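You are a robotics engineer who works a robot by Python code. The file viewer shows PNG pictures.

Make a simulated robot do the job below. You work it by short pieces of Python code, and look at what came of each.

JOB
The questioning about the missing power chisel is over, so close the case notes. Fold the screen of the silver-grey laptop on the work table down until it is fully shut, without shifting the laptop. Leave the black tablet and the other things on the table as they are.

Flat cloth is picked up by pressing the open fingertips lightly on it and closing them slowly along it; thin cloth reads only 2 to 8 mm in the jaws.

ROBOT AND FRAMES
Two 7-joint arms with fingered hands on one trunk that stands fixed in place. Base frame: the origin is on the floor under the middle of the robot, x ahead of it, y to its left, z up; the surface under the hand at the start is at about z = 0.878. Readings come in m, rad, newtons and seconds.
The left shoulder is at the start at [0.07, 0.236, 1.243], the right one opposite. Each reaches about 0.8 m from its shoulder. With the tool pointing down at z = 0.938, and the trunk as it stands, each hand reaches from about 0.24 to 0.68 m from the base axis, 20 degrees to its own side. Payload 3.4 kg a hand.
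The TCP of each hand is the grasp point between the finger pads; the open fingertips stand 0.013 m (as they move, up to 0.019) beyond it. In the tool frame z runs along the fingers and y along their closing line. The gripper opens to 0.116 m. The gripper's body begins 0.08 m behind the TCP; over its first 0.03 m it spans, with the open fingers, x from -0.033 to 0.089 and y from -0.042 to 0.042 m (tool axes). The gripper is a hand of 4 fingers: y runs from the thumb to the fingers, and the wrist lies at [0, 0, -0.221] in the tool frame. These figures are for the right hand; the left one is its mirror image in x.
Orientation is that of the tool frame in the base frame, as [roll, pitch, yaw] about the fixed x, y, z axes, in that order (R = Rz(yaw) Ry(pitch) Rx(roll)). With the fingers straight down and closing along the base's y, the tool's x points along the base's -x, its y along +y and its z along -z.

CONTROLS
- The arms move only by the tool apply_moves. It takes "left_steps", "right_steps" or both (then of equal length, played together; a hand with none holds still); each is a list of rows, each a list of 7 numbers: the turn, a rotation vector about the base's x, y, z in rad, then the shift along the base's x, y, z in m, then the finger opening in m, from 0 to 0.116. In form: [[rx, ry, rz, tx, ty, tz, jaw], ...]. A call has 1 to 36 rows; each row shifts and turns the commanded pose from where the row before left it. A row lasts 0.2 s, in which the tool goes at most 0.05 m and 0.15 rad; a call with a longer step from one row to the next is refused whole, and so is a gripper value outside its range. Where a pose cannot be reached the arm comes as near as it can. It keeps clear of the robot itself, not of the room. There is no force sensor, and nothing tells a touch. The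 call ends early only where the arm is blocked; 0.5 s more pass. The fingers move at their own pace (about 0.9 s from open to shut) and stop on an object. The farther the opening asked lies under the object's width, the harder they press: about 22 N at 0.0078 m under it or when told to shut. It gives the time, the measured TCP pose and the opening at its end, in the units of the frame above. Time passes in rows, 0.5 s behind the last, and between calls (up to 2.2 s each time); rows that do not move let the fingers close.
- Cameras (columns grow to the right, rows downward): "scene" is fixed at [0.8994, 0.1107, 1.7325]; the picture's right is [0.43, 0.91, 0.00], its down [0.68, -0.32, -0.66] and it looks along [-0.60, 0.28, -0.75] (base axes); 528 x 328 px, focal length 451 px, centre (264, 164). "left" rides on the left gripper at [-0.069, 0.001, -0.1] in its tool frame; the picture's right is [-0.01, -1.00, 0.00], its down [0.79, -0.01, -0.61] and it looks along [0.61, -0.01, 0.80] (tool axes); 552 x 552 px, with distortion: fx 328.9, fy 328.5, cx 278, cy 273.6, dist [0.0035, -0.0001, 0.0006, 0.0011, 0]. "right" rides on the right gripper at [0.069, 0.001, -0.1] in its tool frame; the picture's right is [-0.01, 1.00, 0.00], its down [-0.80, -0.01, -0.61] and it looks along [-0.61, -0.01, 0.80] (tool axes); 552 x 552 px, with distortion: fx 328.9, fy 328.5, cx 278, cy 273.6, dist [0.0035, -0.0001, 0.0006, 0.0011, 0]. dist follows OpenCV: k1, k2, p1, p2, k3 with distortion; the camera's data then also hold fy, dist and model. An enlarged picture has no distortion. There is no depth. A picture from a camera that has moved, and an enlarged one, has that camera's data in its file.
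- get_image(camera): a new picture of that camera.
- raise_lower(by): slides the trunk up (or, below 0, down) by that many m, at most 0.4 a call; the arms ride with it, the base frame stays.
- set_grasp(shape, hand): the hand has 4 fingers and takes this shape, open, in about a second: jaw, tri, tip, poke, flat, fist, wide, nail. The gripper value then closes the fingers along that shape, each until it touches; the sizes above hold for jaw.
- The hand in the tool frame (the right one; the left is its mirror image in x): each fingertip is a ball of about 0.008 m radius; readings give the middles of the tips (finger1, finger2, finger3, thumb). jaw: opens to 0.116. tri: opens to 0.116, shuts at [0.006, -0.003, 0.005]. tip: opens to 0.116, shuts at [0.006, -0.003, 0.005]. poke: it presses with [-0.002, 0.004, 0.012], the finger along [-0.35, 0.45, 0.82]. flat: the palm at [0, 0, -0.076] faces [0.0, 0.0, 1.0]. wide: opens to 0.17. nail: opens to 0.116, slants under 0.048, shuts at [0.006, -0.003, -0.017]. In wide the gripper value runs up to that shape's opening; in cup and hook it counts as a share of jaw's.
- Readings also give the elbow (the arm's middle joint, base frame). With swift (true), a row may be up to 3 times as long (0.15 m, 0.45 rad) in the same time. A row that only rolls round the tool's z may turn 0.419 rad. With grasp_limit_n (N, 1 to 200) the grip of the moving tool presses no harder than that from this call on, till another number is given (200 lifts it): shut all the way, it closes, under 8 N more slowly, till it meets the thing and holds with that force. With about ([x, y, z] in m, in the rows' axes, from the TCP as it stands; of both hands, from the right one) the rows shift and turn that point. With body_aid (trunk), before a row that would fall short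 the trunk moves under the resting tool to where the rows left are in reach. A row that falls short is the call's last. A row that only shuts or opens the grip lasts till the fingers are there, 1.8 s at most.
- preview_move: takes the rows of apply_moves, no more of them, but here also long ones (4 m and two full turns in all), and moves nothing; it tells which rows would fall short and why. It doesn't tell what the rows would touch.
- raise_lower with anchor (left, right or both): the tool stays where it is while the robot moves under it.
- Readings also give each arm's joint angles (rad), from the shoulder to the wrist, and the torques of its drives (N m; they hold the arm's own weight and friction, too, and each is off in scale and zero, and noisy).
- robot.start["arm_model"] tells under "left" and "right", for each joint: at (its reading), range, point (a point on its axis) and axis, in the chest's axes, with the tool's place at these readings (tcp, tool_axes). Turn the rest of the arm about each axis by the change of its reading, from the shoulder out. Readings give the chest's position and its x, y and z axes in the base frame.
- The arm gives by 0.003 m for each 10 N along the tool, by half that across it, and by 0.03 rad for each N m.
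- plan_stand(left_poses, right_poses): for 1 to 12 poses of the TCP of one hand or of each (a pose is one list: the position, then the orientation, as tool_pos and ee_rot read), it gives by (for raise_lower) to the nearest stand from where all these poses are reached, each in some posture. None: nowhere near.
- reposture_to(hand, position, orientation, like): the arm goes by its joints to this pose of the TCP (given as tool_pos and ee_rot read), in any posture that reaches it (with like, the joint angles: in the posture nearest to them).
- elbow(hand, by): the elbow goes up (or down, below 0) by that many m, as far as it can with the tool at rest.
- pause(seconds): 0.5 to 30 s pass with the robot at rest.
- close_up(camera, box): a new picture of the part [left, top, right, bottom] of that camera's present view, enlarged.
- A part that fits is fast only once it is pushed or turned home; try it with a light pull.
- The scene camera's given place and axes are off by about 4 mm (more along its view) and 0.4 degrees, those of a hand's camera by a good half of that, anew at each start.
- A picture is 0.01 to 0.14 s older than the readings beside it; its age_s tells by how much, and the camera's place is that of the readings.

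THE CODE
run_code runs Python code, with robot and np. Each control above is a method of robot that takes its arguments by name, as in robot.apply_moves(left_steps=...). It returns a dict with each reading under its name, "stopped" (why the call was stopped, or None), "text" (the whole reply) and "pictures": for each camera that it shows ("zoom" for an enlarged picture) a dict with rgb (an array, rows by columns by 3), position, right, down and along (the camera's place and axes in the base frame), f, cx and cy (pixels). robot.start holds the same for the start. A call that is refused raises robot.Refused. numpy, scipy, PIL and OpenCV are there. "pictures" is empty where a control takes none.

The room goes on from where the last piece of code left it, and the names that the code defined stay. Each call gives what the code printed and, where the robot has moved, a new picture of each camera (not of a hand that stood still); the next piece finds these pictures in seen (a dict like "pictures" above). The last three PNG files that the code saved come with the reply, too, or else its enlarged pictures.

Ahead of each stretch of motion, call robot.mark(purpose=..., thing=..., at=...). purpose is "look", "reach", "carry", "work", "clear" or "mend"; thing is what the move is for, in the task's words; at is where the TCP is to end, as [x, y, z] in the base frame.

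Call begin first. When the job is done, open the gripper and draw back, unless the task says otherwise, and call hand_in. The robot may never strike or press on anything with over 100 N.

Request:
begin()

```text
The code runs in /workdir/runs/start0.
clock: 0.0
left_tool_pos: [0.2922, 0.3615, 1.2385]
left_ee_rot: [3.142, 0.001, -3.138]
left_finger_gap: 0.1159
left_shape: jaw
left_fingertips: [[-0.0184, 0.0661, 0.004], [0.0186, 0.0656, 0.0054], [0.0193, -0.0661, 0.0058], [-0.0197, -0.0659, 0.0051]]
left_joint angles: [0.574, 2.143, -0.04, 2.124, -0.838, 1.768, -1.124]
left_joint torques: [1.29, 9.3, 5.83, -5.6, -0.11, -0.07, -0.02]
left_elbow: [0.0111, 0.4694, 1.3861]
right_tool_pos: [0.4384, 0.0565, 1.2128]
right_ee_rot: [-3.14, -0.002, 3.141]
right_finger_gap: 0.116
right_shape: jaw
right_fingertips: [[0.0191, 0.0663, 0.005], [-0.0185, 0.0657, 0.0052], [-0.0185, -0.0664, 0.0046], [0.0186, -0.0659, 0.0051]]
right_joint angles: [1.895, 0.017, -1.354, 1.229, 1.813, -1.878, -0.286]
right_joint torques: [7.63, 1.43, 4.27, -1.09, -0.02, 0.05, -0.1]
right_elbow: [0.3281, -0.2109, 1.3379]
trunk travel left (down, up): [-0.75, 0.19]
chest position: [0.0025, 0.0022, 1.2435]
chest axes: [[1.0, 0.0, -0.002], [0.0, 1.0, -0.0016], [0.002, 0.0016, 1.0]]
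at 0 s; pictures: scene, right, left
```

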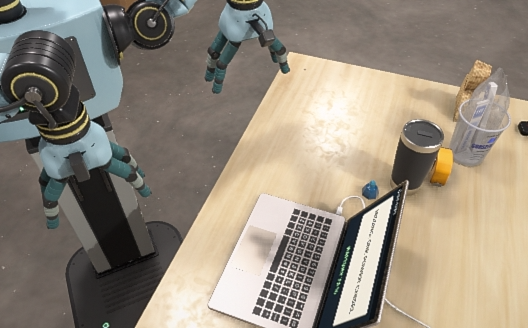

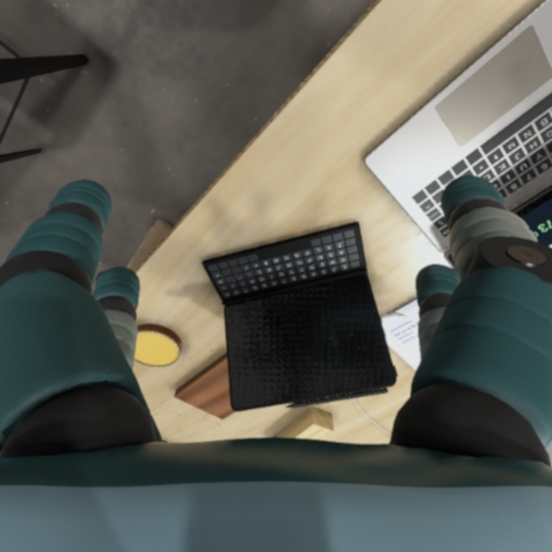

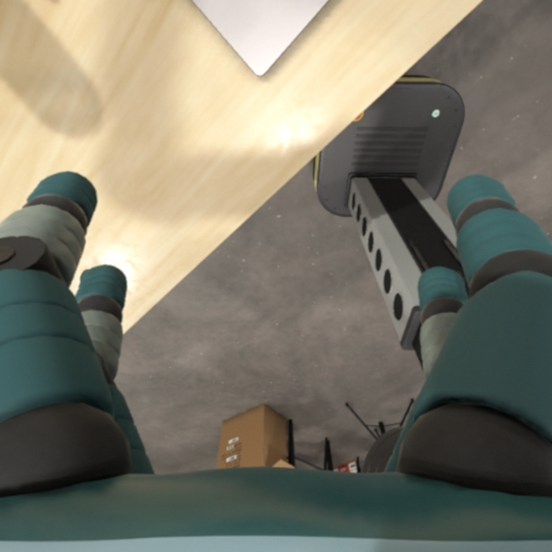

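```python
import json
from PIL import Image
print(robot.start.keys())
print(robot.start['arm_model'])
for k,v in robot.start['pictures'].items():
    print(k,{a:b for a,b in v.items() if a!='rgb'})
    Image.fromarray(v['rgb']).save(f's_{k}.png')
z=robot.close_up(camera='scene',box=[190,150,450,328])
print({a:b for a,b in z['pictures']['zoom'].items() if a!='rgb'}, z['pictures']['zoom']['rgb'].shape)
z1=z['pictures']['zoom']
Image.fromarray(z1['rgb']).save('z1.png')
```

```text
dict_keys(['stopped', 'text', 'clock', 'left_tool_pos', 'left_ee_rot', 'left_finger_gap', 'left_shape', 'left_fingertips', 'left_joint angles', 'left_joint torques', 'left_elbow', 'right_tool_pos', 'right_ee_rot', 'right_finger_gap', 'right_shape', 'right_fingertips', 'right_joint angles', 'right_joint torques', 'right_elbow', 'trunk travel left (down, up)', 'chest position', 'chest axes', 'pictures', 'arm_model'])
{'left': {'at': [0.57386, 2.14396, -0.04014, 2.12407, -0.83723, 1.76889, -1.12399], 'range': [[-1.15192, 2.96706], [-0.40143, 2.56563], [-2.56563, 2.56563], [0.03491, 2.51327], [-2.86234, 2.86234], [-2.00713, 2.00713], [-3.00197, 3.00197]], 'point': [[0.0675, 0.1672, 0.0005], [0.0675, 0.2341, 0.0006], [0.0433, 0.303, 0.038], [0.0113, 0.4643, 0.1401], [0.1029, 0.444, 0.1784], [0.2853, 0.3567, 0.2195], [0.2855, 0.3568, 0.1645]], 'axis': [[0.0, -1.0, -0.0016], [0.8387, -0.0008, 0.5446], [0.2953, -0.8395, -0.4561], [0.4235, 0.5429, -0.7251], [-0.8838, 0.4233, -0.1993], [0.4312, 0.9022, 0.0042], [-0.0041, -0.0027, 1.0]], 'slides': [False, False, False, False, False, False, False], 'tcp': [0.2862, 0.3573, -0.0019], 'tool_axes': [[-1.0, -0.001, -0.0041], [-0.001, 1.0, 0.0027], [0.0041, 0.0027, -1.0]]}, 'right': {'at': [1.89508, 0.0171, -1.35438, 1.22784, 1.81322, -1.87867, -0.28606], 'range':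 [[-1.15192, 2.96706], [-0.40143, 2.56563], [-2.56563, 2.56563], [0.03491, 2.51327], [-2.86234, 2.86234], [-2.00713, 2.00713], [-3.00197, 3.00197]], 'point': [[0.0675, -0.1711, 0.0], [0.0675, -0.238, -0.0001], [0.1453, -0.2395, 0.0261], [0.3251, -0.2149, 0.0935], [0.3772, -0.1361, 0.1299], [0.4326, 0.0525, 0.193], [0.4328, 0.0526, 0.138]], 'axis': [[0.0, -1.0, -0.0016], [0.3206, 0.0015, -0.9472], [0.9471, -0.0177, 0.3205], [-0.3166, -0.2162, 0.9236], [0.2686, 0.9134, 0.3059], [0.9591, -0.2829, 0.0027], [0.0034, 0.0022, -1.0]], 'slides': [False, False, False, False, False, False, False], 'tcp': [0.4334, 0.0529, -0.0284], 'tool_axes': [[-1.0, 0.0008, -0.0034], [0.0008, 1.0, 0.0022], [0.0034, 0.0022, -1.0]]}}
scene {'position': array([0.8994, 0.1107, 1.7325]), 'right': array([0.4252, 0.9051, 0.    ]), 'down': array([ 0.6788, -0.3189, -0.6615]), 'along': array([-0.5987,  0.2813, -0.75  ]), 'f': 450.6, 'cx': 264.0, 'cy': 164.0, 'age_s': 0.044}
right {'position': array([0.3694, 0.0557, 1.3149]), 'right': array([ 0.0107,  1.    , -0.0026]), 'down': array([ 0.7947, -0.0069,  0.6071]), 'along': array([ 0.607 , -0.0085, -0.7947]), 'f': 328.9, 'cx': 278.0, 'cy': 273.6, 'fy': 328.5, 'dist': array([ 0.0035, -0.0001,  0.0006,  0.0011,  0.    ]), 'model': 'radial', 'age_s': 0.025}
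left {'position': array([0.3612, 0.362 , 1.3388]), 'right': array([ 9.700e-03, -9.999e-01,  6.000e-04]), 'down': array([-0.794 , -0.0074,  0.6079]), 'along': array([-0.6078, -0.0065, -0.7941]), 'f': 328.9, 'cx': 278.0, 'cy': 273.6, 'fy': 328.5, 'dist': array([ 0.0035, -0.0001,  0.0006,  0.0011,  0.    ]), 'model': 'radial', 'age_s': 0.041}
{'position': array([0.8994, 0.1107, 1.7325]), 'right': array([0.4252, 0.9051, 0.    ]), 'down': array([ 0.6788, -0.3189, -0.6615]), 'along': array([-0.5987,  0.2813, -0.75  ]), 'f': 830.3, 'cx': 160.8, 'cy': 25.8, 'age_s': 0.044} (328, 528, 3)
at 0 s; pictures: s_right.png, s_left.png, z1.png
```

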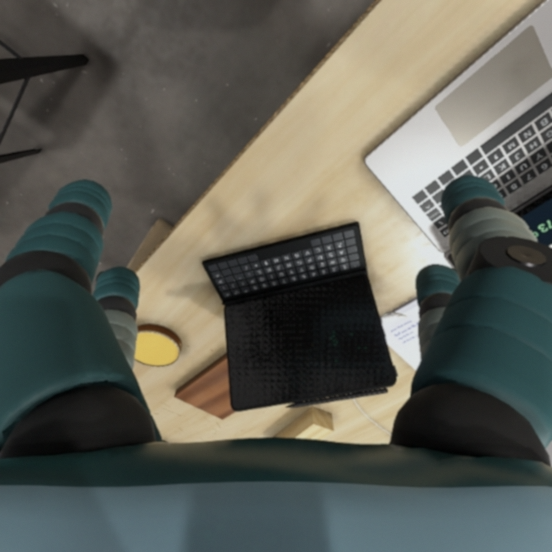

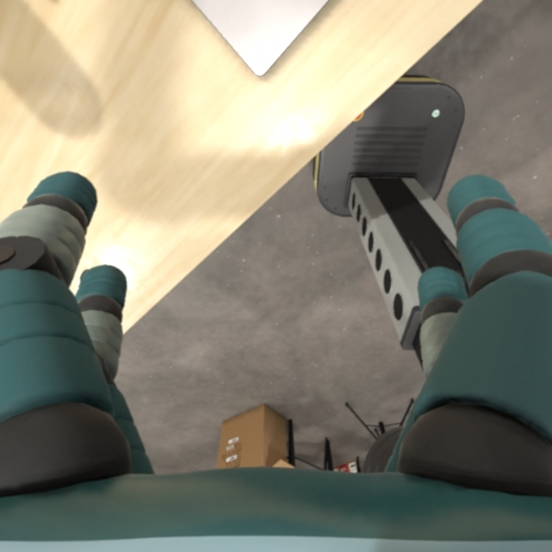

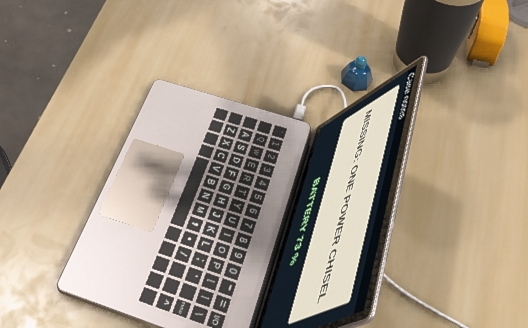

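```python
Z={}
def cu(name,cam,box):
    z=robot.close_up(camera=cam,box=box)['pictures']['zoom']
    Z[name]=z
    Image.fromarray(z['rgb']).save(name+'.png')
    print(name,z['rgb'].shape,z['f'],z['cx'],z['cy'])
    return z
cu('a','scene',[320,165,440,240])
cu('b','scene',[290,253,410,328])
cu('c','scene',[195,253,315,328])
```

```text
a (328, 528, 3) 1970.6 -243.3 -4.4
b (328, 528, 3) 1970.6 -112.1 -389.2
c (328, 528, 3) 1970.6 303.4 -389.2
at 0 s; pictures: a.png, b.png, c.png
```

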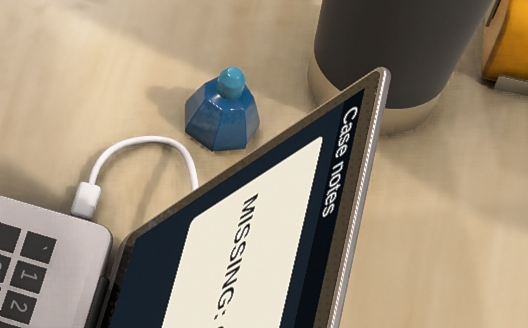

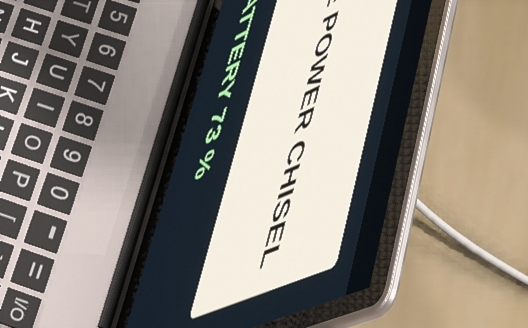

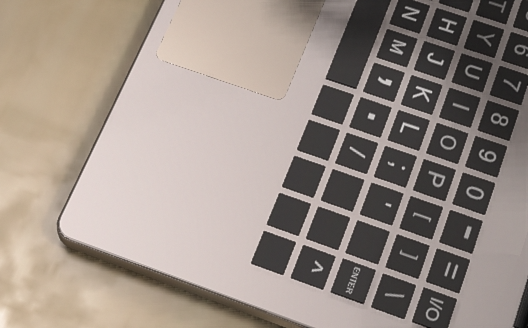

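```python
cu('d','right',[332,0,552,300])
cu('e','left',[160,0,360,120])
cu('f','scene',[240,175,360,250])
```

```text
d (552, 552, 3) 605.3 38.0 503.4
e (552, 552, 3) 907.7 326.0 770.5
f (328, 528, 3) 1970.6 106.6 -48.1
at 0 s; pictures: d.png, e.png, f.png
```

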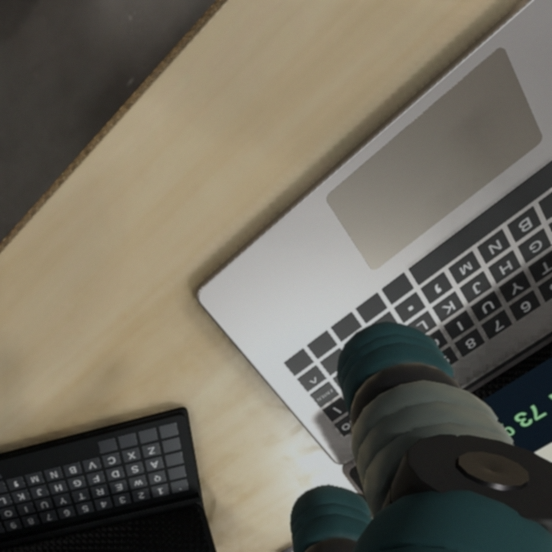

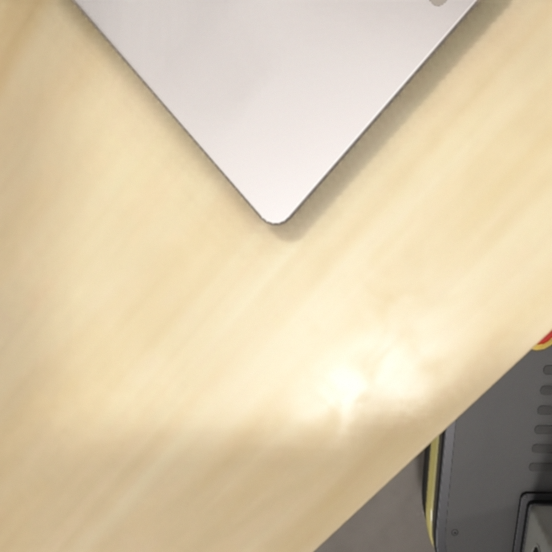

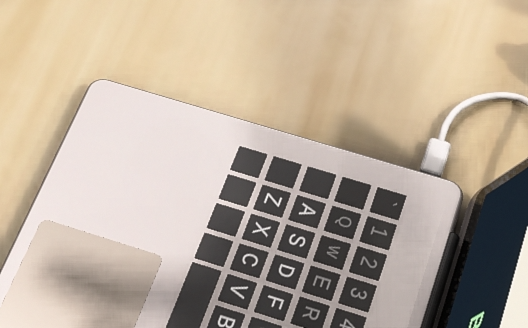

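```python
def ray(c,u,v):
    d=np.array(c['along'])+np.array(c['right'])*(u-c['cx'])/c['f']+np.array(c['down'])*(v-c['cy'])/c.get('fy',c['f'])
    return np.array(c['position']),d/np.linalg.norm(d)
def onz(c,u,v,z):
    p,d=ray(c,u,v); return p+d*(z-p[2])/d[2]
def tri(*rs):
    A=np.zeros((3,3));b=np.zeros(3)
    for p,d in rs:
        M=np.eye(3)-np.outer(d,d);A+=M;b+=M@p
    x=np.linalg.solve(A,b)
    return x,[np.linalg.norm((np.eye(3)-np.outer(d,d))@(x-p)) for p,d in rs]
def proj(c,P):
    q=np.array(P)-c['position'];zz=q@c['along']
    return np.array([c['cx']+c['f']*(q@c['right'])/zz,c['cy']+c.get('fy',c['f'])*(q@c['down'])/zz])
np.set_printoptions(precision=4,suppress=True)
print('front-left corner',tri(ray(Z['f'],95,77),ray(Z['e'],276,231)))
print('front-right corner',tri(ray(Z['c'],54,236),ray(Z['d'],194,294)))
print('pad corner',tri(ray(Z['c'],155,57),ray(Z['d'],325,196)))
print('pad corner2',tri(ray(Z['c'],284,101),ray(Z['d'],373,271)))
print('key corner',tri(ray(Z['c'],251,262),ray(Z['d'],285,363)))
print('pad corner FL',tri(ray(Z['f'],42,218),ray(Z['d'],502,45)))
print('pad corner BL',tri(ray(Z['f'],164,256),ray(Z['d'],545,141)))
for z in (0.89,0.895,0.9):
    print(z,onz(Z['f'],95,77,z),onz(Z['c'],54,236,z),onz(Z['f'],467,186,z),onz(Z['a'],116,228,z))
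```

```text
front-left corner (array([0.3084, 0.382 , 0.8936]), [np.float64(0.00046582503981909437), np.float64(0.00046582503981894226)])
front-right corner (array([0.513 , 0.1664, 0.8825]), [np.float64(0.0024572653197464985), np.float64(0.002457265319746571)])
pad corner (array([0.4503, 0.2415, 0.8831]), [np.float64(0.002343556241734677), np.float64(0.0023435562417347972)])
pad corner2 (array([0.4978, 0.2877, 0.8836]), [np.float64(0.002378107819743969), np.float64(0.0023781078197440335)])
key corner (array([0.5638, 0.241 , 0.8876]), [np.float64(0.002224007811568749), np.float64(0.002224007811568879)])
pad corner FL (array([0.3732, 0.3203, 0.8826]), [np.float64(0.0018457784535755551), np.float64(0.0018457784535754536)])
pad corner BL (array([0.4209, 0.3668, 0.8839]), [np.float64(0.0014626124967516648), np.float64(0.001462612496751604)])
0.89 [0.3057 0.3827 0.89  ] [0.5157 0.1683 0.89  ] [0.4517 0.5265 0.89  ] [0.4506 0.5266 0.89  ]
0.895 [0.3092 0.3811 0.895 ] [0.518  0.1679 0.895 ] [0.4544 0.524  0.895 ] [0.4532 0.5241 0.895 ]
0.9 [0.3127 0.3795 0.9   ] [0.5203 0.1676 0.9   ] [0.457  0.5216 0.9   ] [0.4559 0.5216 0.9   ]
at 0 s; pictures: none, as the robot has not moved
```

```python
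zt=0.89
FL=onz(Z['f'],95,77,zt);FR=onz(Z['c'],54,236,zt);BL=onz(Z['f'],467,186,zt)
w=(FR-FL);W=np.linalg.norm(w);w/=W
u=np.array([-w[1],w[0],0]);print(W,u,w,(BL-FL)@u,(BL-FL)@w)
def onplane(c,uu,vv,P0,n):
    p,d=ray(c,uu,vv);return p+d*((P0-p)@n)/(d@n)
def loc(P): return np.array([(P-FL)@u,(P-FL)@w,P[2]])
for nm,c,uu,vv,P0 in [('TL outer',Z['a'],391,68,FL),('TL inner',Z['a'],381,65,FL),('BL lid',Z['a'],127,236,FL),('mid',Z['a'],250,156,FL),('TR',Z['b'],389,319,FR),('TRin',Z['b'],378,315,FR),('R edge',Z['b'],345,326,FR)]:
    P=onplane(c,uu,vv,P0,w);print(nm,P,loc(P))
# things
S=robot.start['pictures']['scene']
for nm,uu,vv in [('blue',370,193),('mug base',408,184),('tape',441,176),('cup',468,158),('edge1',290,53),('edge2',135,328),('edge3',528,100)]:
    P=onz(S,uu,vv,0.878);print(nm,P,loc(P))
R_=robot.start['pictures']['right']
for nm,uu,vv in [('tab kb',203,262),('tab kb',358,222),('tab kb',367,272),('tab kb',224,303),('paper',385,315),('paper',416,300)]:
    P=onz(R_,uu,vv,0.882);print(nm,P,loc(P))
```

```text
0.3001689496064576 [0.7145 0.6996 0.    ] [ 0.6996 -0.7145  0.    ] 0.2049185289646691 -0.0005860178922294096
TL outer [0.5223 0.5948 1.0642] [ 0.3032 -0.      1.0642]
TL inner [0.5192 0.5918 1.0644] [ 0.2988 -0.      1.0644]
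BL lid [0.4561 0.53   0.888 ] [0.2106 0.     0.888 ]
mid [0.4895 0.5627 0.9785] [0.2573 0.     0.9785]
TR [0.732  0.38   1.0621] [0.3027 0.3002 1.0621]
TRin [0.7293 0.3774 1.0622] [0.2989 0.3002 1.0622]
R edge [0.7232 0.3714 1.045 ] [0.2904 0.3002 1.045 ]
blue [0.4089 0.6214 0.878 ] [ 0.2407 -0.0984  0.878 ]
mug base [0.425  0.7207 0.878 ] [ 0.3217 -0.158   0.878 ]
tape [0.439  0.8102 0.878 ] [ 0.3943 -0.2122  0.878 ]
cup [0.4207 0.9123 0.878 ] [ 0.4527 -0.2979  0.878 ]
edge1 [-0.1797  0.7105  0.878 ] [-0.1175 -0.5738  0.878 ]
edge2 [0.4911 0.0297 0.878 ] [-0.1145  0.382   0.878 ]
edge3 [0.3185 1.2268 0.878 ] [ 0.5996 -0.5941  0.878 ]
tab kb [ 0.6754 -0.0697  0.882 ] [-0.0524  0.5819  0.882 ]
tab kb [0.605  0.1703 0.882 ] [0.0653 0.3612 0.882 ]
tab kb [0.698  0.1978 0.882 ] [0.151  0.4066 0.882 ]
tab kb [ 0.7651 -0.0457  0.882 ] [0.0285 0.6275 0.882 ]
paper [0.7972 0.2459 0.882 ] [0.2555 0.4416 0.882 ]
paper [0.7608 0.2936 0.882 ] [0.2628 0.3821 0.882 ]
at 0 s; pictures: none, as the robot has not moved
```

```python
cu('g','scene',[170,0,330,100])
cu('h','scene',[0,120,180,235])
cu('i','scene',[340,50,528,210])
```

```text
g (328, 528, 3) 1477.9 309.9 537.9
h (328, 528, 3) 1285.2 753.0 125.5
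i (328, 528, 3) 923.7 -13.2 233.7
at 0 s; pictures: g.png, h.png, i.png
```

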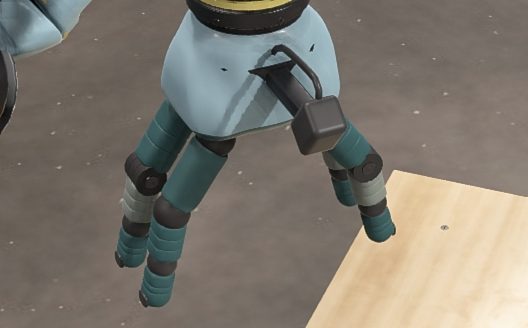

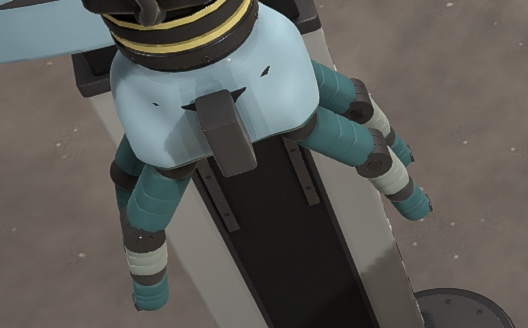

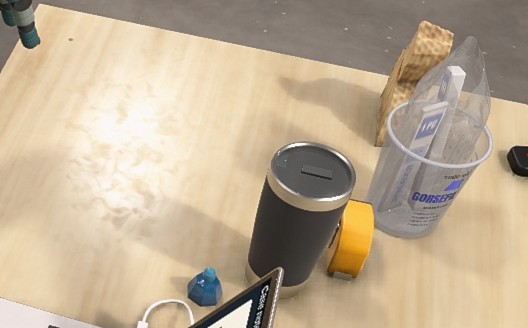

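```python
from scipy.spatial.transform import Rotation as Rot
st=robot.start
RL=Rot.from_euler('xyz',st['left_ee_rot']).as_matrix();PL=np.array(st['left_tool_pos'])
RR=Rot.from_euler('xyz',st['right_ee_rot']).as_matrix();PR=np.array(st['right_tool_pos'])
for t in st['left_fingertips']: print(t,proj(Z['g'],PL+RL@np.array(t)))
for t in st['right_fingertips']: print(t,proj(Z['h'],PR+RR@np.array(t)))
def tl(c,P,R,x,uu,vv):
    Q=onplane(c,uu,vv,P+R@np.array([x,0,0]),R[:,0]);return R.T@(Q-P)
print('left +y near finger');
for p in [(380,228),(374,208),(367,167),(345,135)]: print(tl(Z['g'],PL,RL,-0.019,*p))
print('left -y near finger');
for p in [(156,292),(161,263),(171,213),(214,146)]: print(tl(Z['g'],PL,RL,-0.019,*p))
print('right +y');
for p in [(415,205),(398,188),(376,158),(305,128)]: print(tl(Z['h'],PR,RR,-0.019,*p))
```

```text
[-0.0184, 0.0661, 0.004] [375.9298 227.0599]
[0.0186, 0.0656, 0.0054] [345.3729 193.3672]
[0.0193, -0.0661, 0.0058] [127.0763 255.1789]
[-0.0197, -0.0659, 0.0051] [153.5697 295.6841]
[0.0191, 0.0663, 0.005] [390.2524 158.178 ]
[-0.0185, 0.0657, 0.0052] [407.8797 209.5804]
[-0.0185, -0.0664, 0.0046] [140.7811 300.1872]
[0.0186, -0.0659, 0.0051] [131.8402 244.2584]
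left +y near finger
[-0.019   0.0684  0.005 ]
[-0.019   0.0641 -0.0097]
[-0.019   0.059  -0.0374]
[-0.019   0.0455 -0.0607]
left -y near finger
[-0.019  -0.0641  0.0038]
[-0.019  -0.0599 -0.0138]
[-0.019  -0.0521 -0.0427]
[-0.019  -0.0268 -0.0748]
right +y
[-0.019   0.0698  0.003 ]
[-0.019   0.0644 -0.0138]
[-0.019   0.059  -0.0401]
[-0.019   0.0335 -0.0746]
at 0 s; pictures: none, as the robot has not moved
```

```python
from scipy.spatial.transform import Slerp
Zv=np.array([0,0,1.]);O=np.array([FL[0],FL[1],0])
def wp(uu,ww,zz): return O+u*uu+w*ww+Zv*zz
def Rt(a):
    a=np.radians(a)
    return np.column_stack([-w,np.cos(a)*u+np.sin(a)*Zv,np.sin(a)*u-np.cos(a)*Zv])
def rows_from(P,R,poses):
    rows=[]
    for Q,S,j in poses:
        rv=Rot.from_matrix(S@R.T).as_rotvec()
        rows.append([*map(float,rv),*map(float,Q-P),float(j)]);P,R=Q,S
    return rows
H=np.array([0.204,0.887]);WC=0.14
for al in (5,8,11):
    poses=[(wp(0.265,WC,1.10),Rt(al),0.116),(wp(0.265,WC,1.04),Rt(al),0.116),(wp(0.17,WC,1.07),Rt(0),0.08),(wp(0.04,WC,1.03),Rt(0),0.08),(wp(-0.02,WC,0.91),Rt(0),0.08),(wp(-0.03,WC,1.05),Rt(0),0.116)]
    r=robot.preview_move(left_steps=rows_from(PL,RL,poses))
    print(al,r['text'])
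```

```text
5 every row is in reach
left fingertips at the last pose, as now bent (base frame): [[0.44, 0.293, 1.046], [0.414, 0.32, 1.046], [0.319, 0.228, 1.046], [0.346, 0.2, 1.046]]
8 every row is in reach
left fingertips at the last pose, as now bent (base frame): [[0.44, 0.293, 1.046], [0.414, 0.32, 1.046], [0.319, 0.228, 1.046], [0.346, 0.2, 1.046]]
11 every row is in reach
left fingertips at the last pose, as now bent (base frame): [[0.44, 0.293, 1.046], [0.414, 0.32, 1.046], [0.319, 0.228, 1.046], [0.346, 0.2, 1.046]]
at 0 s; pictures: scene
```

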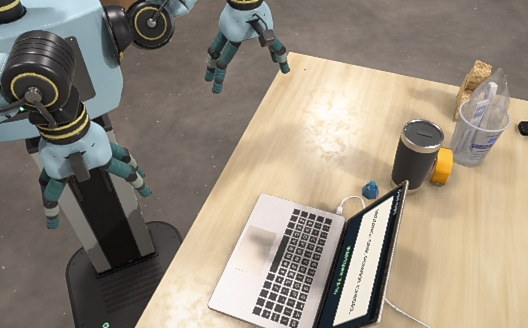

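```python
def smooth(n):
    t=np.arange(1,n+1)/n
    return 0.5-0.5*np.cos(np.pi*t)
def line(P0,R0,P1,R1,j0,j1,n):
    s=smooth(n);sl=Slerp([0,1],Rot.from_matrix([R0,R1]))
    return [(P0+(P1-P0)*k,sl(min(k,1)).as_matrix(),j0+(j1-j0)*k) for k in s]
def state(r):
    P=np.array(r['left_tool_pos']);R=Rot.from_euler('xyz',r['left_ee_rot']).as_matrix()
    print('stopped',r['stopped'],'t',r['clock'],'TCP loc',loc(P),'gap',r['left_finger_gap'],'tilt',np.degrees(np.arcsin(R[:,2]@u)),'side',np.degrees(np.arcsin(R[:,2]@w)),'yaw',np.degrees(np.arcsin(R[:,1]@w)))
    for t in r['left_fingertips']: print('  tip',t,loc(P+R@np.array(t)))
    print('  q',r['left_joint angles'],'tau',r['left_joint torques'],'elbow',r['left_elbow'],'chest',r['chest position'])
    return P,R
WC=0.145
P1=wp(0.267,WC,1.10);R1=Rt(8)
poses=line(PL,RL,P1,R1,0.116,0.116,12)
rows=rows_from(PL,RL,poses)
print(np.abs(np.array(rows)).max(0),max(np.linalg.norm(r[3:6]) for r in rows))
pv=robot.preview_move(left_steps=rows);print(pv['text'])
assert 'every row is in reach' in pv['text']
robot.mark(purpose='reach',thing='screen of the silver-grey laptop',at=[float(x) for x in wp(0.267,WC,1.04)])
r=robot.apply_moves(left_steps=rows)
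Pc,Rc=P1,R1
Pm,Rm=state(r)
```

```text
[0.0172 0.0071 0.1033 0.0396 0.0135 0.0179 0.116 ] 0.045487316972565875
every row is in reach
left fingertips at the last pose, as now bent (base frame): [[0.656, 0.497, 1.106], [0.63, 0.524, 1.106], [0.536, 0.433, 1.087], [0.563, 0.406, 1.087]]
stopped None t 3.0 TCP loc [0.2665 0.1449 1.0999] gap 0.1159 tilt 7.998710708664102 side -0.05252428858807946 yaw 0.44973068405525013
  tip [-0.0184, 0.0661, 0.004] [0.3323 0.1639 1.1051]
  tip [0.0186, 0.0656, 0.0054] [0.3323 0.1268 1.1037]
  tip [0.0193, -0.0661, 0.0058] [0.202  0.1251 1.085 ]
  tip [-0.0197, -0.0659, 0.0051] [0.2018 0.1641 1.0856]
  q [-1.0, 2.464, 0.567, 0.876, -0.935, 1.325, -2.435] tau [9.88, 5.5, 4.55, -5.78, -0.25, -0.16, 0.02] elbow [0.2712, 0.3929, 1.34] chest [0.0045, 0.0014, 1.2437]
at 3 s; pictures: scene, left
```

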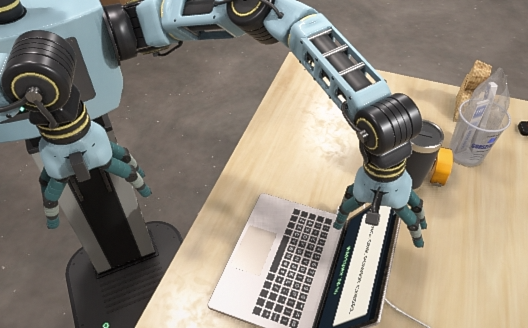

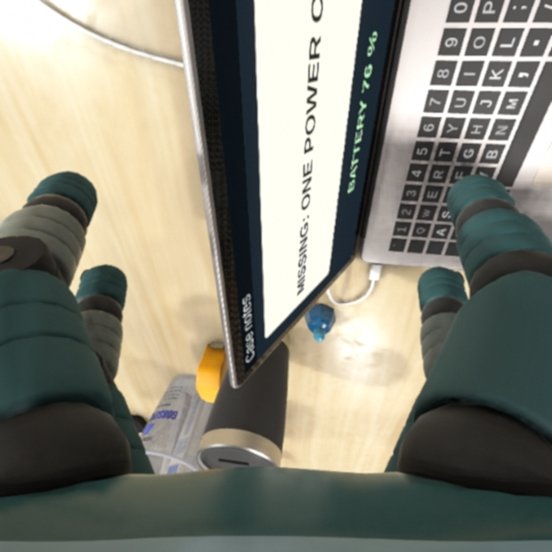

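```python
L1=seen['left'];S1=seen['scene']
cu('j','left',[200,220,400,420])
cu('k','left',[140,0,340,200])
cu('l','scene',[300,170,460,270])
```

```text
j (552, 552, 3) 906.9 215.6 148.1
k (552, 552, 3) 907.3 381.0 755.2
l (328, 528, 3) 1477.9 -116.5 -19.7
at 3 s; pictures: j.png, k.png, l.png
```

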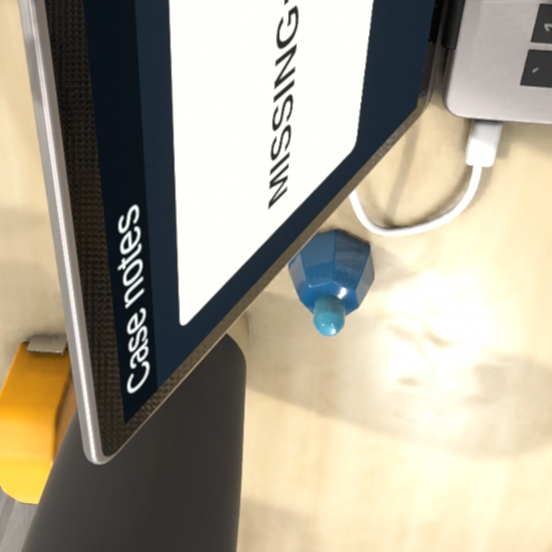

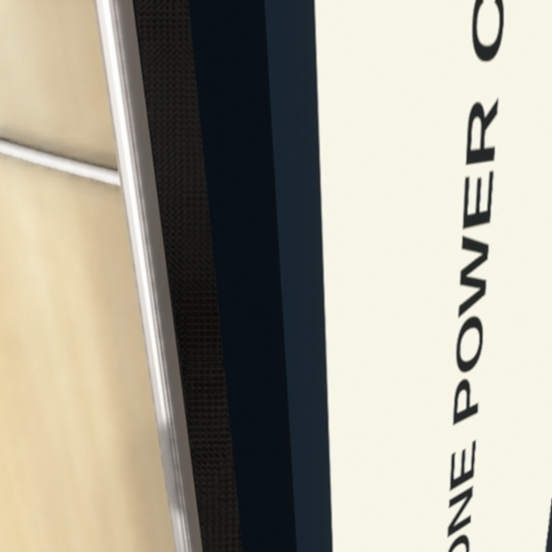

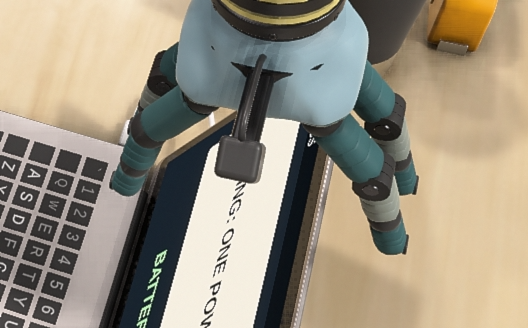

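```python
def T(nm,*a):
    x,e=tri(*[ray(*k) for k in a]);print(nm,loc(x),np.round(e[0],4))
T('screen TL',(Z['a'],365,90),(Z['j'],124,424))
T('white TL',(Z['a'],323,135),(Z['j'],181,328))
T('white BL',(Z['a'],192,217),(Z['j'],357,143))
T('screen BL',(Z['a'],135,239),(Z['j'],417,107))
T('lid corner',(Z['a'],384,68),(Z['j'],98,463))
T('base BL',(Z['a'],111,232),(Z['j'],449,111))
T('key ` corner',(Z['f'],406,194),(Z['j'],521,84))
T('blue top',(Z['a'],232,78),(Z['j'],329,320))
print('cam',loc(L1['position']))
for p in [(Z['k'],96,0),(Z['k'],173,551),(Z['j'],20,0),(Z['j'],84,440)]:
    print('outer edge',[loc(onz(*p,z)) for z in (1.06,1.065)])
for p in [(Z['k'],133,0),(Z['k'],198,551),(Z['j'],46,0),(Z['j'],101,440)]:
    print('inner edge',[loc(onz(*p,z)) for z in (1.065,1.068)])
# finger tips check in scene
for t in r['left_fingertips']: print(proj(Z['l'],Pm+Rm@np.array(t)),proj(L1,Pm+Rm@np.array(t)))
```

```text
screen TL [0.2962 0.0101 1.0564] 0.0012
white TL [0.2854 0.0178 1.0281] 0.0014
white BL [0.2393 0.0256 0.9481] 0.0032
screen BL [0.2159 0.0162 0.9069] 0.0018
lid corner [0.3018 0.0014 1.0635] 0.0017
base BL [0.2032 0.0123 0.9018] 0.0016
key ` corner [0.1783 0.0254 0.9005] 0.0024
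blue top [ 0.2401 -0.1126  0.8999] 0.0002
cam [0.2534 0.2152 1.1978]
outer edge [array([0.308 , 0.2209, 1.06  ]), array([0.306 , 0.2207, 1.065 ])]
outer edge [array([0.3085, 0.1485, 1.06  ]), array([0.3065, 0.151 , 1.065 ])]
outer edge [array([0.3077, 0.1379, 1.06  ]), array([0.3058, 0.1407, 1.065 ])]
outer edge [array([0.3075, 0.007 , 1.06  ]), array([0.3056, 0.0146, 1.065 ])]
inner edge [array([0.3015, 0.2207, 1.065 ]), array([0.3004, 0.2206, 1.068 ])]
inner edge [array([0.3022, 0.1513, 1.065 ]), array([0.3011, 0.1527, 1.068 ])]
inner edge [array([0.3011, 0.1411, 1.065 ]), array([0.3001, 0.1427, 1.068 ])]
inner edge [array([0.301 , 0.0155, 1.065 ]), array([0.3  , 0.02 , 1.068])]
[389.5455 240.4216] [ 87.2709 209.648 ]
[398.8238 182.5131] [120.5151 289.4682]
[143.05   128.1853] [436.3884 292.8954]
[124.8186 184.6917] [470.8455 208.6882]
at 3 s; pictures: none, as the robot has not moved
```

```python
P2=wp(0.274,WC,1.041);R2=Rt(8)
poses=line(Pc,Rc,P2,R2,0.116,0.09,5)
rows=rows_from(Pc,Rc,poses)
pv=robot.preview_move(left_steps=rows);print(pv['text'])
assert 'every row is in reach' in pv['text']
robot.mark(purpose='reach',thing='screen of the silver-grey laptop',at=[float(x) for x in P2])
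r=robot.apply_moves(left_steps=rows)
Pc,Rc=P2,R2
Pm,Rm=state(r)
```

```text
every row is in reach
left fingertips at the last pose, as now bent (base frame): [[0.661, 0.502, 1.047], [0.635, 0.529, 1.047], [0.541, 0.438, 1.028], [0.568, 0.41, 1.028]]
stopped None t 5.4 TCP loc [0.272  0.1433 1.0434] gap 0.089 tilt 8.113736894393561 side -0.10834534365803149 yaw 0.4579204089623737
  tip [-0.0195, 0.053, 0.0043] [0.325  0.1632 1.0466]
  tip [0.0186, 0.0524, 0.0039] [0.3246 0.1251 1.047 ]
  tip [0.0185, -0.0518, 0.0041] [0.2215 0.1243 1.0321]
  tip [-0.0195, -0.0524, 0.0049] [0.2207 0.1623 1.0311]
  q [-1.105, 2.456, 0.559, 0.881, -0.929, 1.208, -2.431] tau [10.26, 4.72, 4.59, -5.75, -0.14, -0.08, 0.01] elbow [0.2797, 0.3974, 1.3212] chest [0.0046, 0.0014, 1.2437]
at 5 s; pictures: scene, left
```

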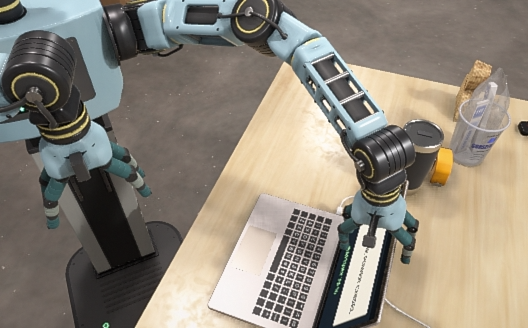

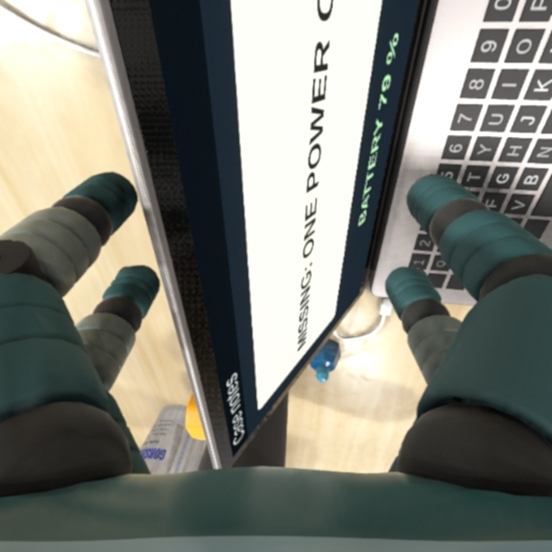

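```python
L2=seen['left'];S2=seen['scene']
cu('m','left',[0,130,240,370])
cu('n','scene',[330,200,450,275])
cu('o','left',[320,180,480,340])
# edge line from two views
def plane(c,p,q):
    P,d1=ray(c,*p);_,d2=ray(c,*q);n=np.cross(d1,d2);return P,n/np.linalg.norm(n)
Pa,na=plane(Z['k'],(96,0),(173,551))
for p in [(85,0),(139,200),(213,468)]:
    print(loc(onplane(L2,*p,Pa,na)),loc(onz(L2,*p,1.064)))
```

```text
m (552, 552, 3) 755.3 639.0 330.5
n (328, 528, 3) 1970.6 -287.0 -157.4
o (552, 552, 3) 1134.1 -143.6 322.9
[0.3034 0.2179 1.0717] [0.3083 0.2183 1.064 ]
[0.3038 0.1794 1.0713] [0.3085 0.1757 1.064 ]
[0.3074 0.0085 1.0653] [0.3082 0.0051 1.064 ]
at 5 s; pictures: m.png, n.png, o.png
```

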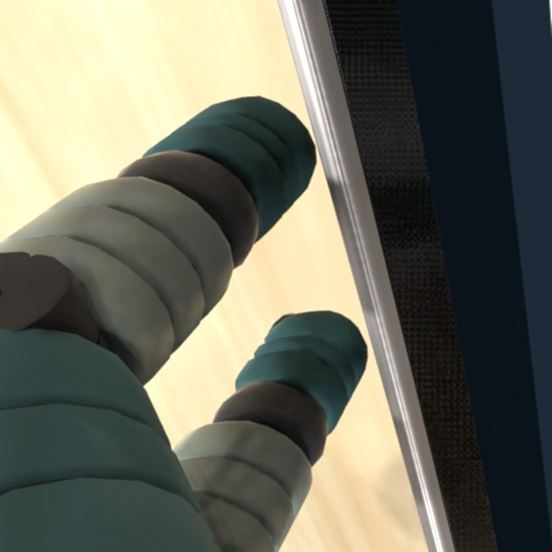

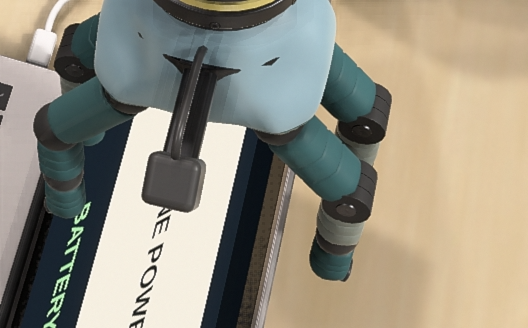

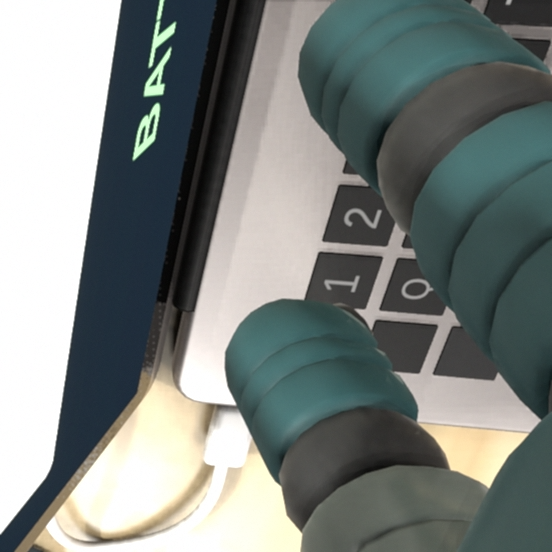

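```python
H=np.array([0.204,0.888]);EE,EN=0.205,0.010
TIP=np.array([0,0.0527,0.004]);JAW=0.09
def arc_pose(th,extra=0.0):
    t=np.radians(th);e=np.array([-np.cos(t),np.sin(t)]);n=np.array([np.sin(t),np.cos(t)])
    al=np.interp(th,[75,117],[0,8])
    if th>=96:
        k=(117-th)/21
        d=np.array([0.009-0.0025*k,-0.023])
        T2=H+e*EE+n*EN+d
    else:
        depth=0.0222+0.008*np.radians(96-th)
        T2=H+e*(EE-depth)+n*(EN+0.008+0.0009*np.clip((th-80)/16,0,1))
    T2=T2+n*extra
    R=Rt(al)
    return wp(T2[0],WC,T2[1])-R@TIP,R,JAW
for th in (117,105,96,95.9,85,60,30,10,0): 
    P,R,_=arc_pose(th);print(th,loc(P),loc(P+R@TIP))
# whole path preview
full=[arc_pose(th) for th in np.linspace(117,0,24)]
pv=robot.preview_move(left_steps=rows_from(Pc,Rc,full));print(pv['text'])
assert 'every row is in reach' in pv['text']
poses=[arc_pose(th) for th in (117,115,111,105.5,99,93,88,85)]
rows=rows_from(Pc,Rc,poses);print(np.array(rows))
robot.mark(purpose='work',thing='screen of the silver-grey laptop',at=[float(x) for x in poses[-1][0]])
r=robot.apply_moves(left_steps=rows)
Pc,Rc=poses[-1][:2]
Pm,Rm=state(r);print('cmd',loc(Pc))
cu('c2','scene',[195,253,315,328]);cu('f2','scene',[240,175,360,250])
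```

```text
117 [0.2622 0.145  1.0397] [0.315  0.145  1.0431]
105 [0.2215 0.145  1.0592] [0.2743 0.145  1.0604]
96 [0.189  0.145  1.0681] [0.2419 0.145  1.0678]
95.9 [0.1887 0.145  1.0682] [0.2416 0.145  1.0679]
85 [0.1536 0.145  1.0724] [0.2064 0.145  1.0702]
60 [0.078 0.145 1.055] [0.1307 0.145  1.051 ]
30 [0.01   0.145  0.9944] [0.0627 0.145  0.9904]
10 [-0.0138  0.145   0.9394] [0.0389 0.145  0.9354]
0 [-0.0181  0.145   0.91  ] [0.0346 0.145  0.906 ]
every row is in reach
left fingertips at the last pose, as now bent (base frame): [[0.443, 0.288, 0.907], [0.417, 0.316, 0.907], [0.341, 0.242, 0.907], [0.367, 0.214, 0.906]]
[[ 0.      0.      0.     -0.0084 -0.0082 -0.0013  0.09  ]
 [-0.0047  0.0048  0.     -0.0047 -0.0046  0.0038  0.09  ]
 [-0.0093  0.0095  0.     -0.0096 -0.0094  0.0069  0.09  ]
 [-0.0128  0.0131 -0.     -0.0136 -0.0133  0.008   0.09  ]
 [-0.0151  0.0154  0.     -0.0166 -0.0163  0.0072  0.09  ]
 [-0.014   0.0143  0.     -0.0147 -0.0144  0.0043  0.09  ]
 [-0.0116  0.0119 -0.     -0.0115 -0.0113  0.0019  0.09  ]
 [-0.007   0.0071 -0.     -0.0069 -0.0068  0.0005  0.09  ]]
stopped None t 7.5 TCP loc [0.1512 0.1445 1.0737] gap 0.0897 tilt 2.324594102775771 side 0.1871933920449868 yaw 0.37346265436964377
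  tip [-0.019, 0.0532, 0.0045] [0.2044 0.1638 1.0714]
  tip [0.0188, 0.0524, 0.0047] [0.2039 0.126  1.0711]
  tip [0.0185, -0.0518, 0.0041] [0.0997 0.1256 1.0674]
  tip [-0.0195, -0.0524, 0.0049] [0.0989 0.1636 1.0667]
  q [-0.695, 2.313, 0.44, 1.513, -1.009, 1.234, -2.1] tau [7.65, 7.32, 7.14, -4.18, 0.44, 0.4, -0.06] elbow [0.2136, 0.4293, 1.3757] chest [0.0048, 0.0017, 1.2437]
cmd [0.1536 0.145  1.0724]
c2 (328, 528, 3) 1970.6 303.4 -389.2
f2 (328, 528, 3) 1970.6 106.6 -48.1
at 7 s; pictures: scene, left, c2.png, f2.png
```

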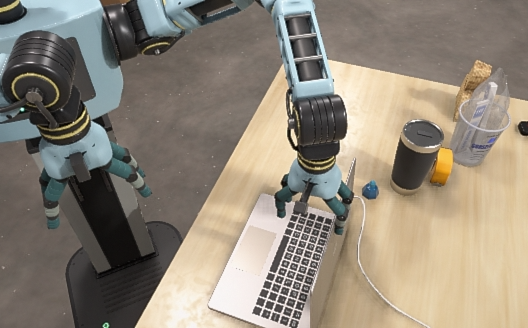

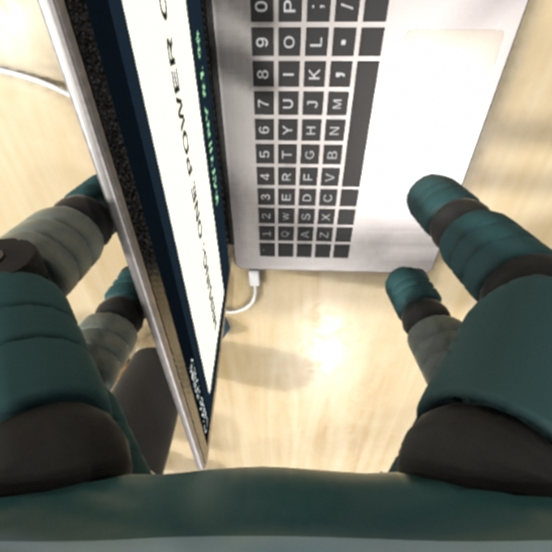

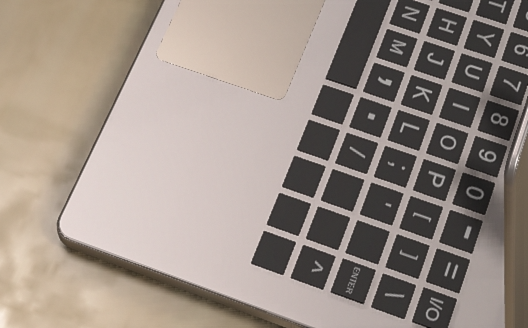

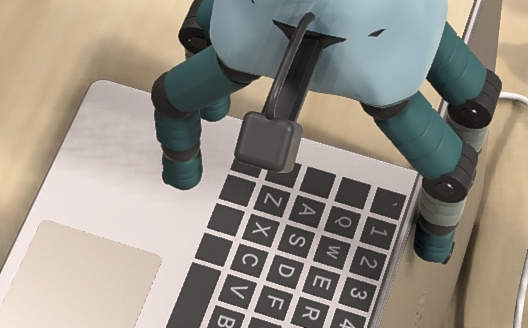

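```python
L3=seen['left']
cu('p','left',[215,190,335,310])
cu('q','left',[150,330,290,470])
```

```text
p (552, 552, 3) 1510.1 289.9 384.5
q (552, 552, 3) 1295.8 504.6 -221.9
at 7 s; pictures: p.png, q.png
```

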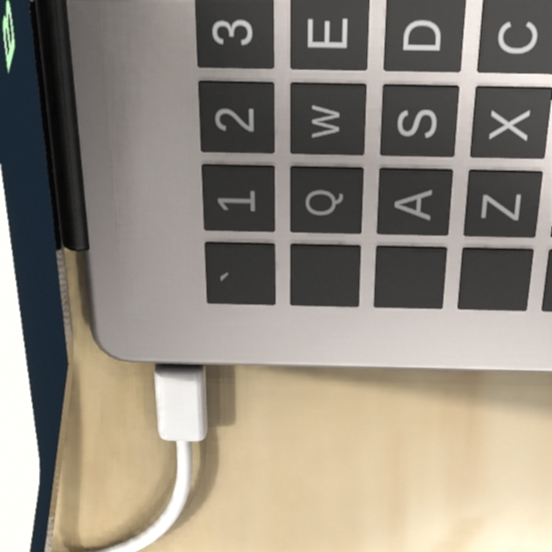

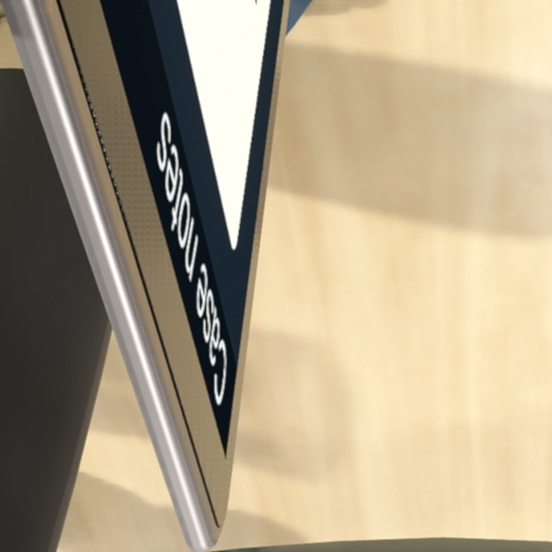

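```python
T('key2 corner',(Z['o'],323,240),(Z['p'],200,153))
T('key2 corner b',(Z['o'],332,186),(Z['p'],199,82))
T('key1 corner',(Z['o'],319,253),(Z['p'],201,166))
T('key` corner',(Z['j'],521,84),(Z['p'],207,304))
T('key` corner scene',(Z['f'],406,194),(Z['p'],207,304))
T('plug',(Z['o'],204,461),(Z['p'],161,440))
T('hinge barrel end',(Z['o'],195,311),(Z['p'],88,250))
for p in [(Z['q'],205,550)]:
    print('lid corner',loc(onplane(*p,wp(0,0.003,0),w)))
for p in [(Z['q'],226,459)]:
    print('screen TL',loc(onplane(*p,wp(0,0.0101,0),w)))
print('screen TL before',loc(onplane(Z['j'],124,424,wp(0,0.0101,0),w)))
print('FL',loc(onz(L3,432,271,0.893)))
```

```text
key2 corner [0.1774 0.0599 0.8917] 0.0003
key2 corner b [0.1776 0.0734 0.8872] 0.0003
key1 corner [0.1773 0.0563 0.8916] 0.0001
key` corner [0.1771 0.0221 0.8921] 0.0006
key` corner scene [0.177  0.0216 0.8957] 0.0019
plug [ 0.1903 -0.0235  0.8863] 0.0002
hinge barrel end [0.2035 0.0336 0.8896] 0.0001
lid corner [0.1954 0.003  1.0907]
screen TL [0.1935 0.0101 1.0805]
screen TL before [0.2974 0.0101 1.0557]
FL [-0.0024  0.0085  0.893 ]
at 7 s; pictures: none, as the robot has not moved
```

```python
ths=[83,79,73,66,59,52,45,38,31,24.5,18.5,13,8.5,5,2.5,1,0]
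poses=[arc_pose(th) for th in ths]
rows=rows_from(Pc,Rc,poses)
pv=robot.preview_move(left_steps=rows);print(pv['text'])
assert 'every row is in reach' in pv['text']
robot.mark(purpose='work',thing='screen of the silver-grey laptop',at=[float(x) for x in poses[-1][0]])
r=robot.apply_moves(left_steps=rows)
Pc,Rc=poses[-1][:2]
Pm,Rm=state(r);print('cmd',loc(Pc))
cu('c3','scene',[195,253,315,328]);cu('f3','scene',[240,175,360,250]);cu('r','left',[130,130,430,430])
```

```text
every row is in reach
left fingertips at the last pose, as now bent (base frame): [[0.443, 0.288, 0.906], [0.416, 0.315, 0.906], [0.341, 0.241, 0.907], [0.367, 0.214, 0.906]]
stopped None t 11.9 TCP loc [-0.0212  0.1453  0.9109] gap 0.0893 tilt 0.033956518252987414 side -4.5998490616034014e-05 yaw -0.07761447849258328
  tip [-0.019, 0.0532, 0.0045] [0.032  0.1642 0.9064]
  tip [0.0195, 0.0532, 0.004] [0.032  0.1257 0.9069]
  tip [0.0185, -0.0518, 0.0041] [-0.073   0.1269  0.9068]
  tip [-0.0195, -0.0524, 0.0049] [-0.0736  0.1649  0.906 ]
  q [-0.885, 2.36, 0.356, 2.098, -1.428, 0.77, -1.405] tau [6.86, 4.21, 5.78, -2.73, -0.03, 0.01, -0.07] elbow [0.242, 0.424, 1.3489] chest [0.0041, 0.001, 1.2434]
cmd [-0.0181  0.145   0.91  ]
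c3 (328, 528, 3) 1970.6 303.4 -389.2
f3 (328, 528, 3) 1970.6 106.6 -48.1
r (552, 552, 3) 604.6 272.7 264.5
at 12 s; pictures: scene, left, c3.png, f3.png, r.png
```

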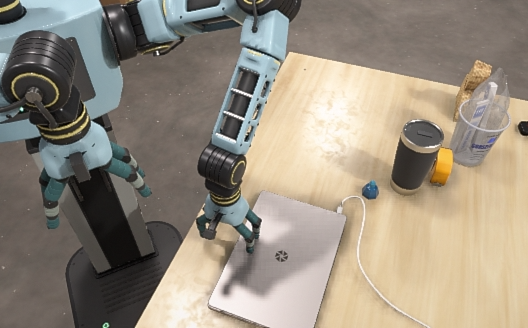

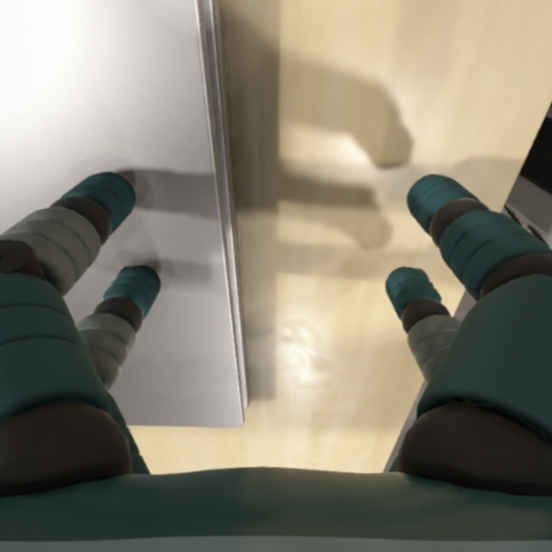

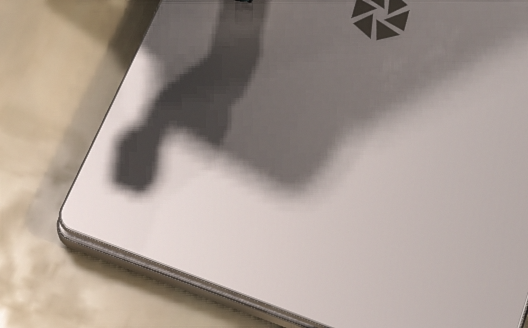

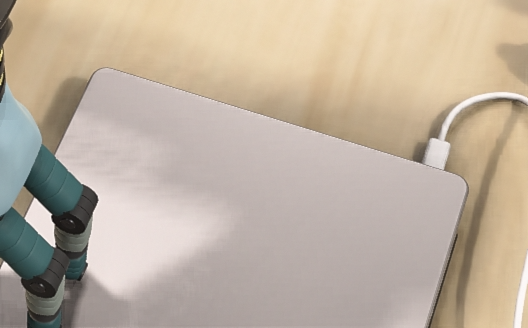

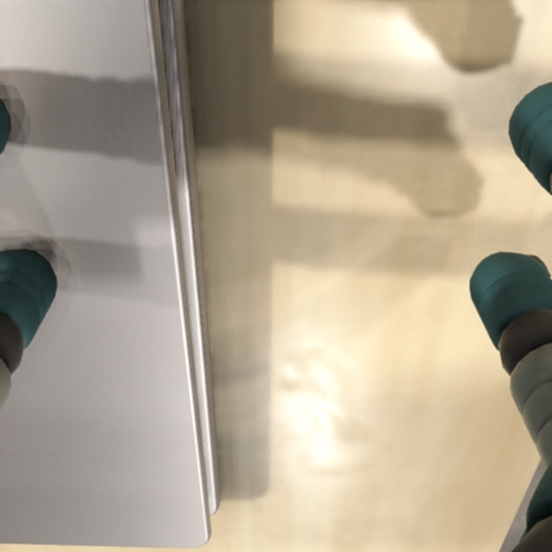

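```python
cu('s1','scene',[200,283,272,328]);cu('s2','left',[195,355,287,447]);cu('s3','left',[165,0,265,100])
```

```text
s1 (328, 528, 3) 3284.3 468.1 -867.4
s2 (552, 552, 3) 1972.2 497.9 -487.8
s3 (552, 552, 3) 1813.8 623.9 1510.2
at 12 s; pictures: s1.png, s2.png, s3.png
```

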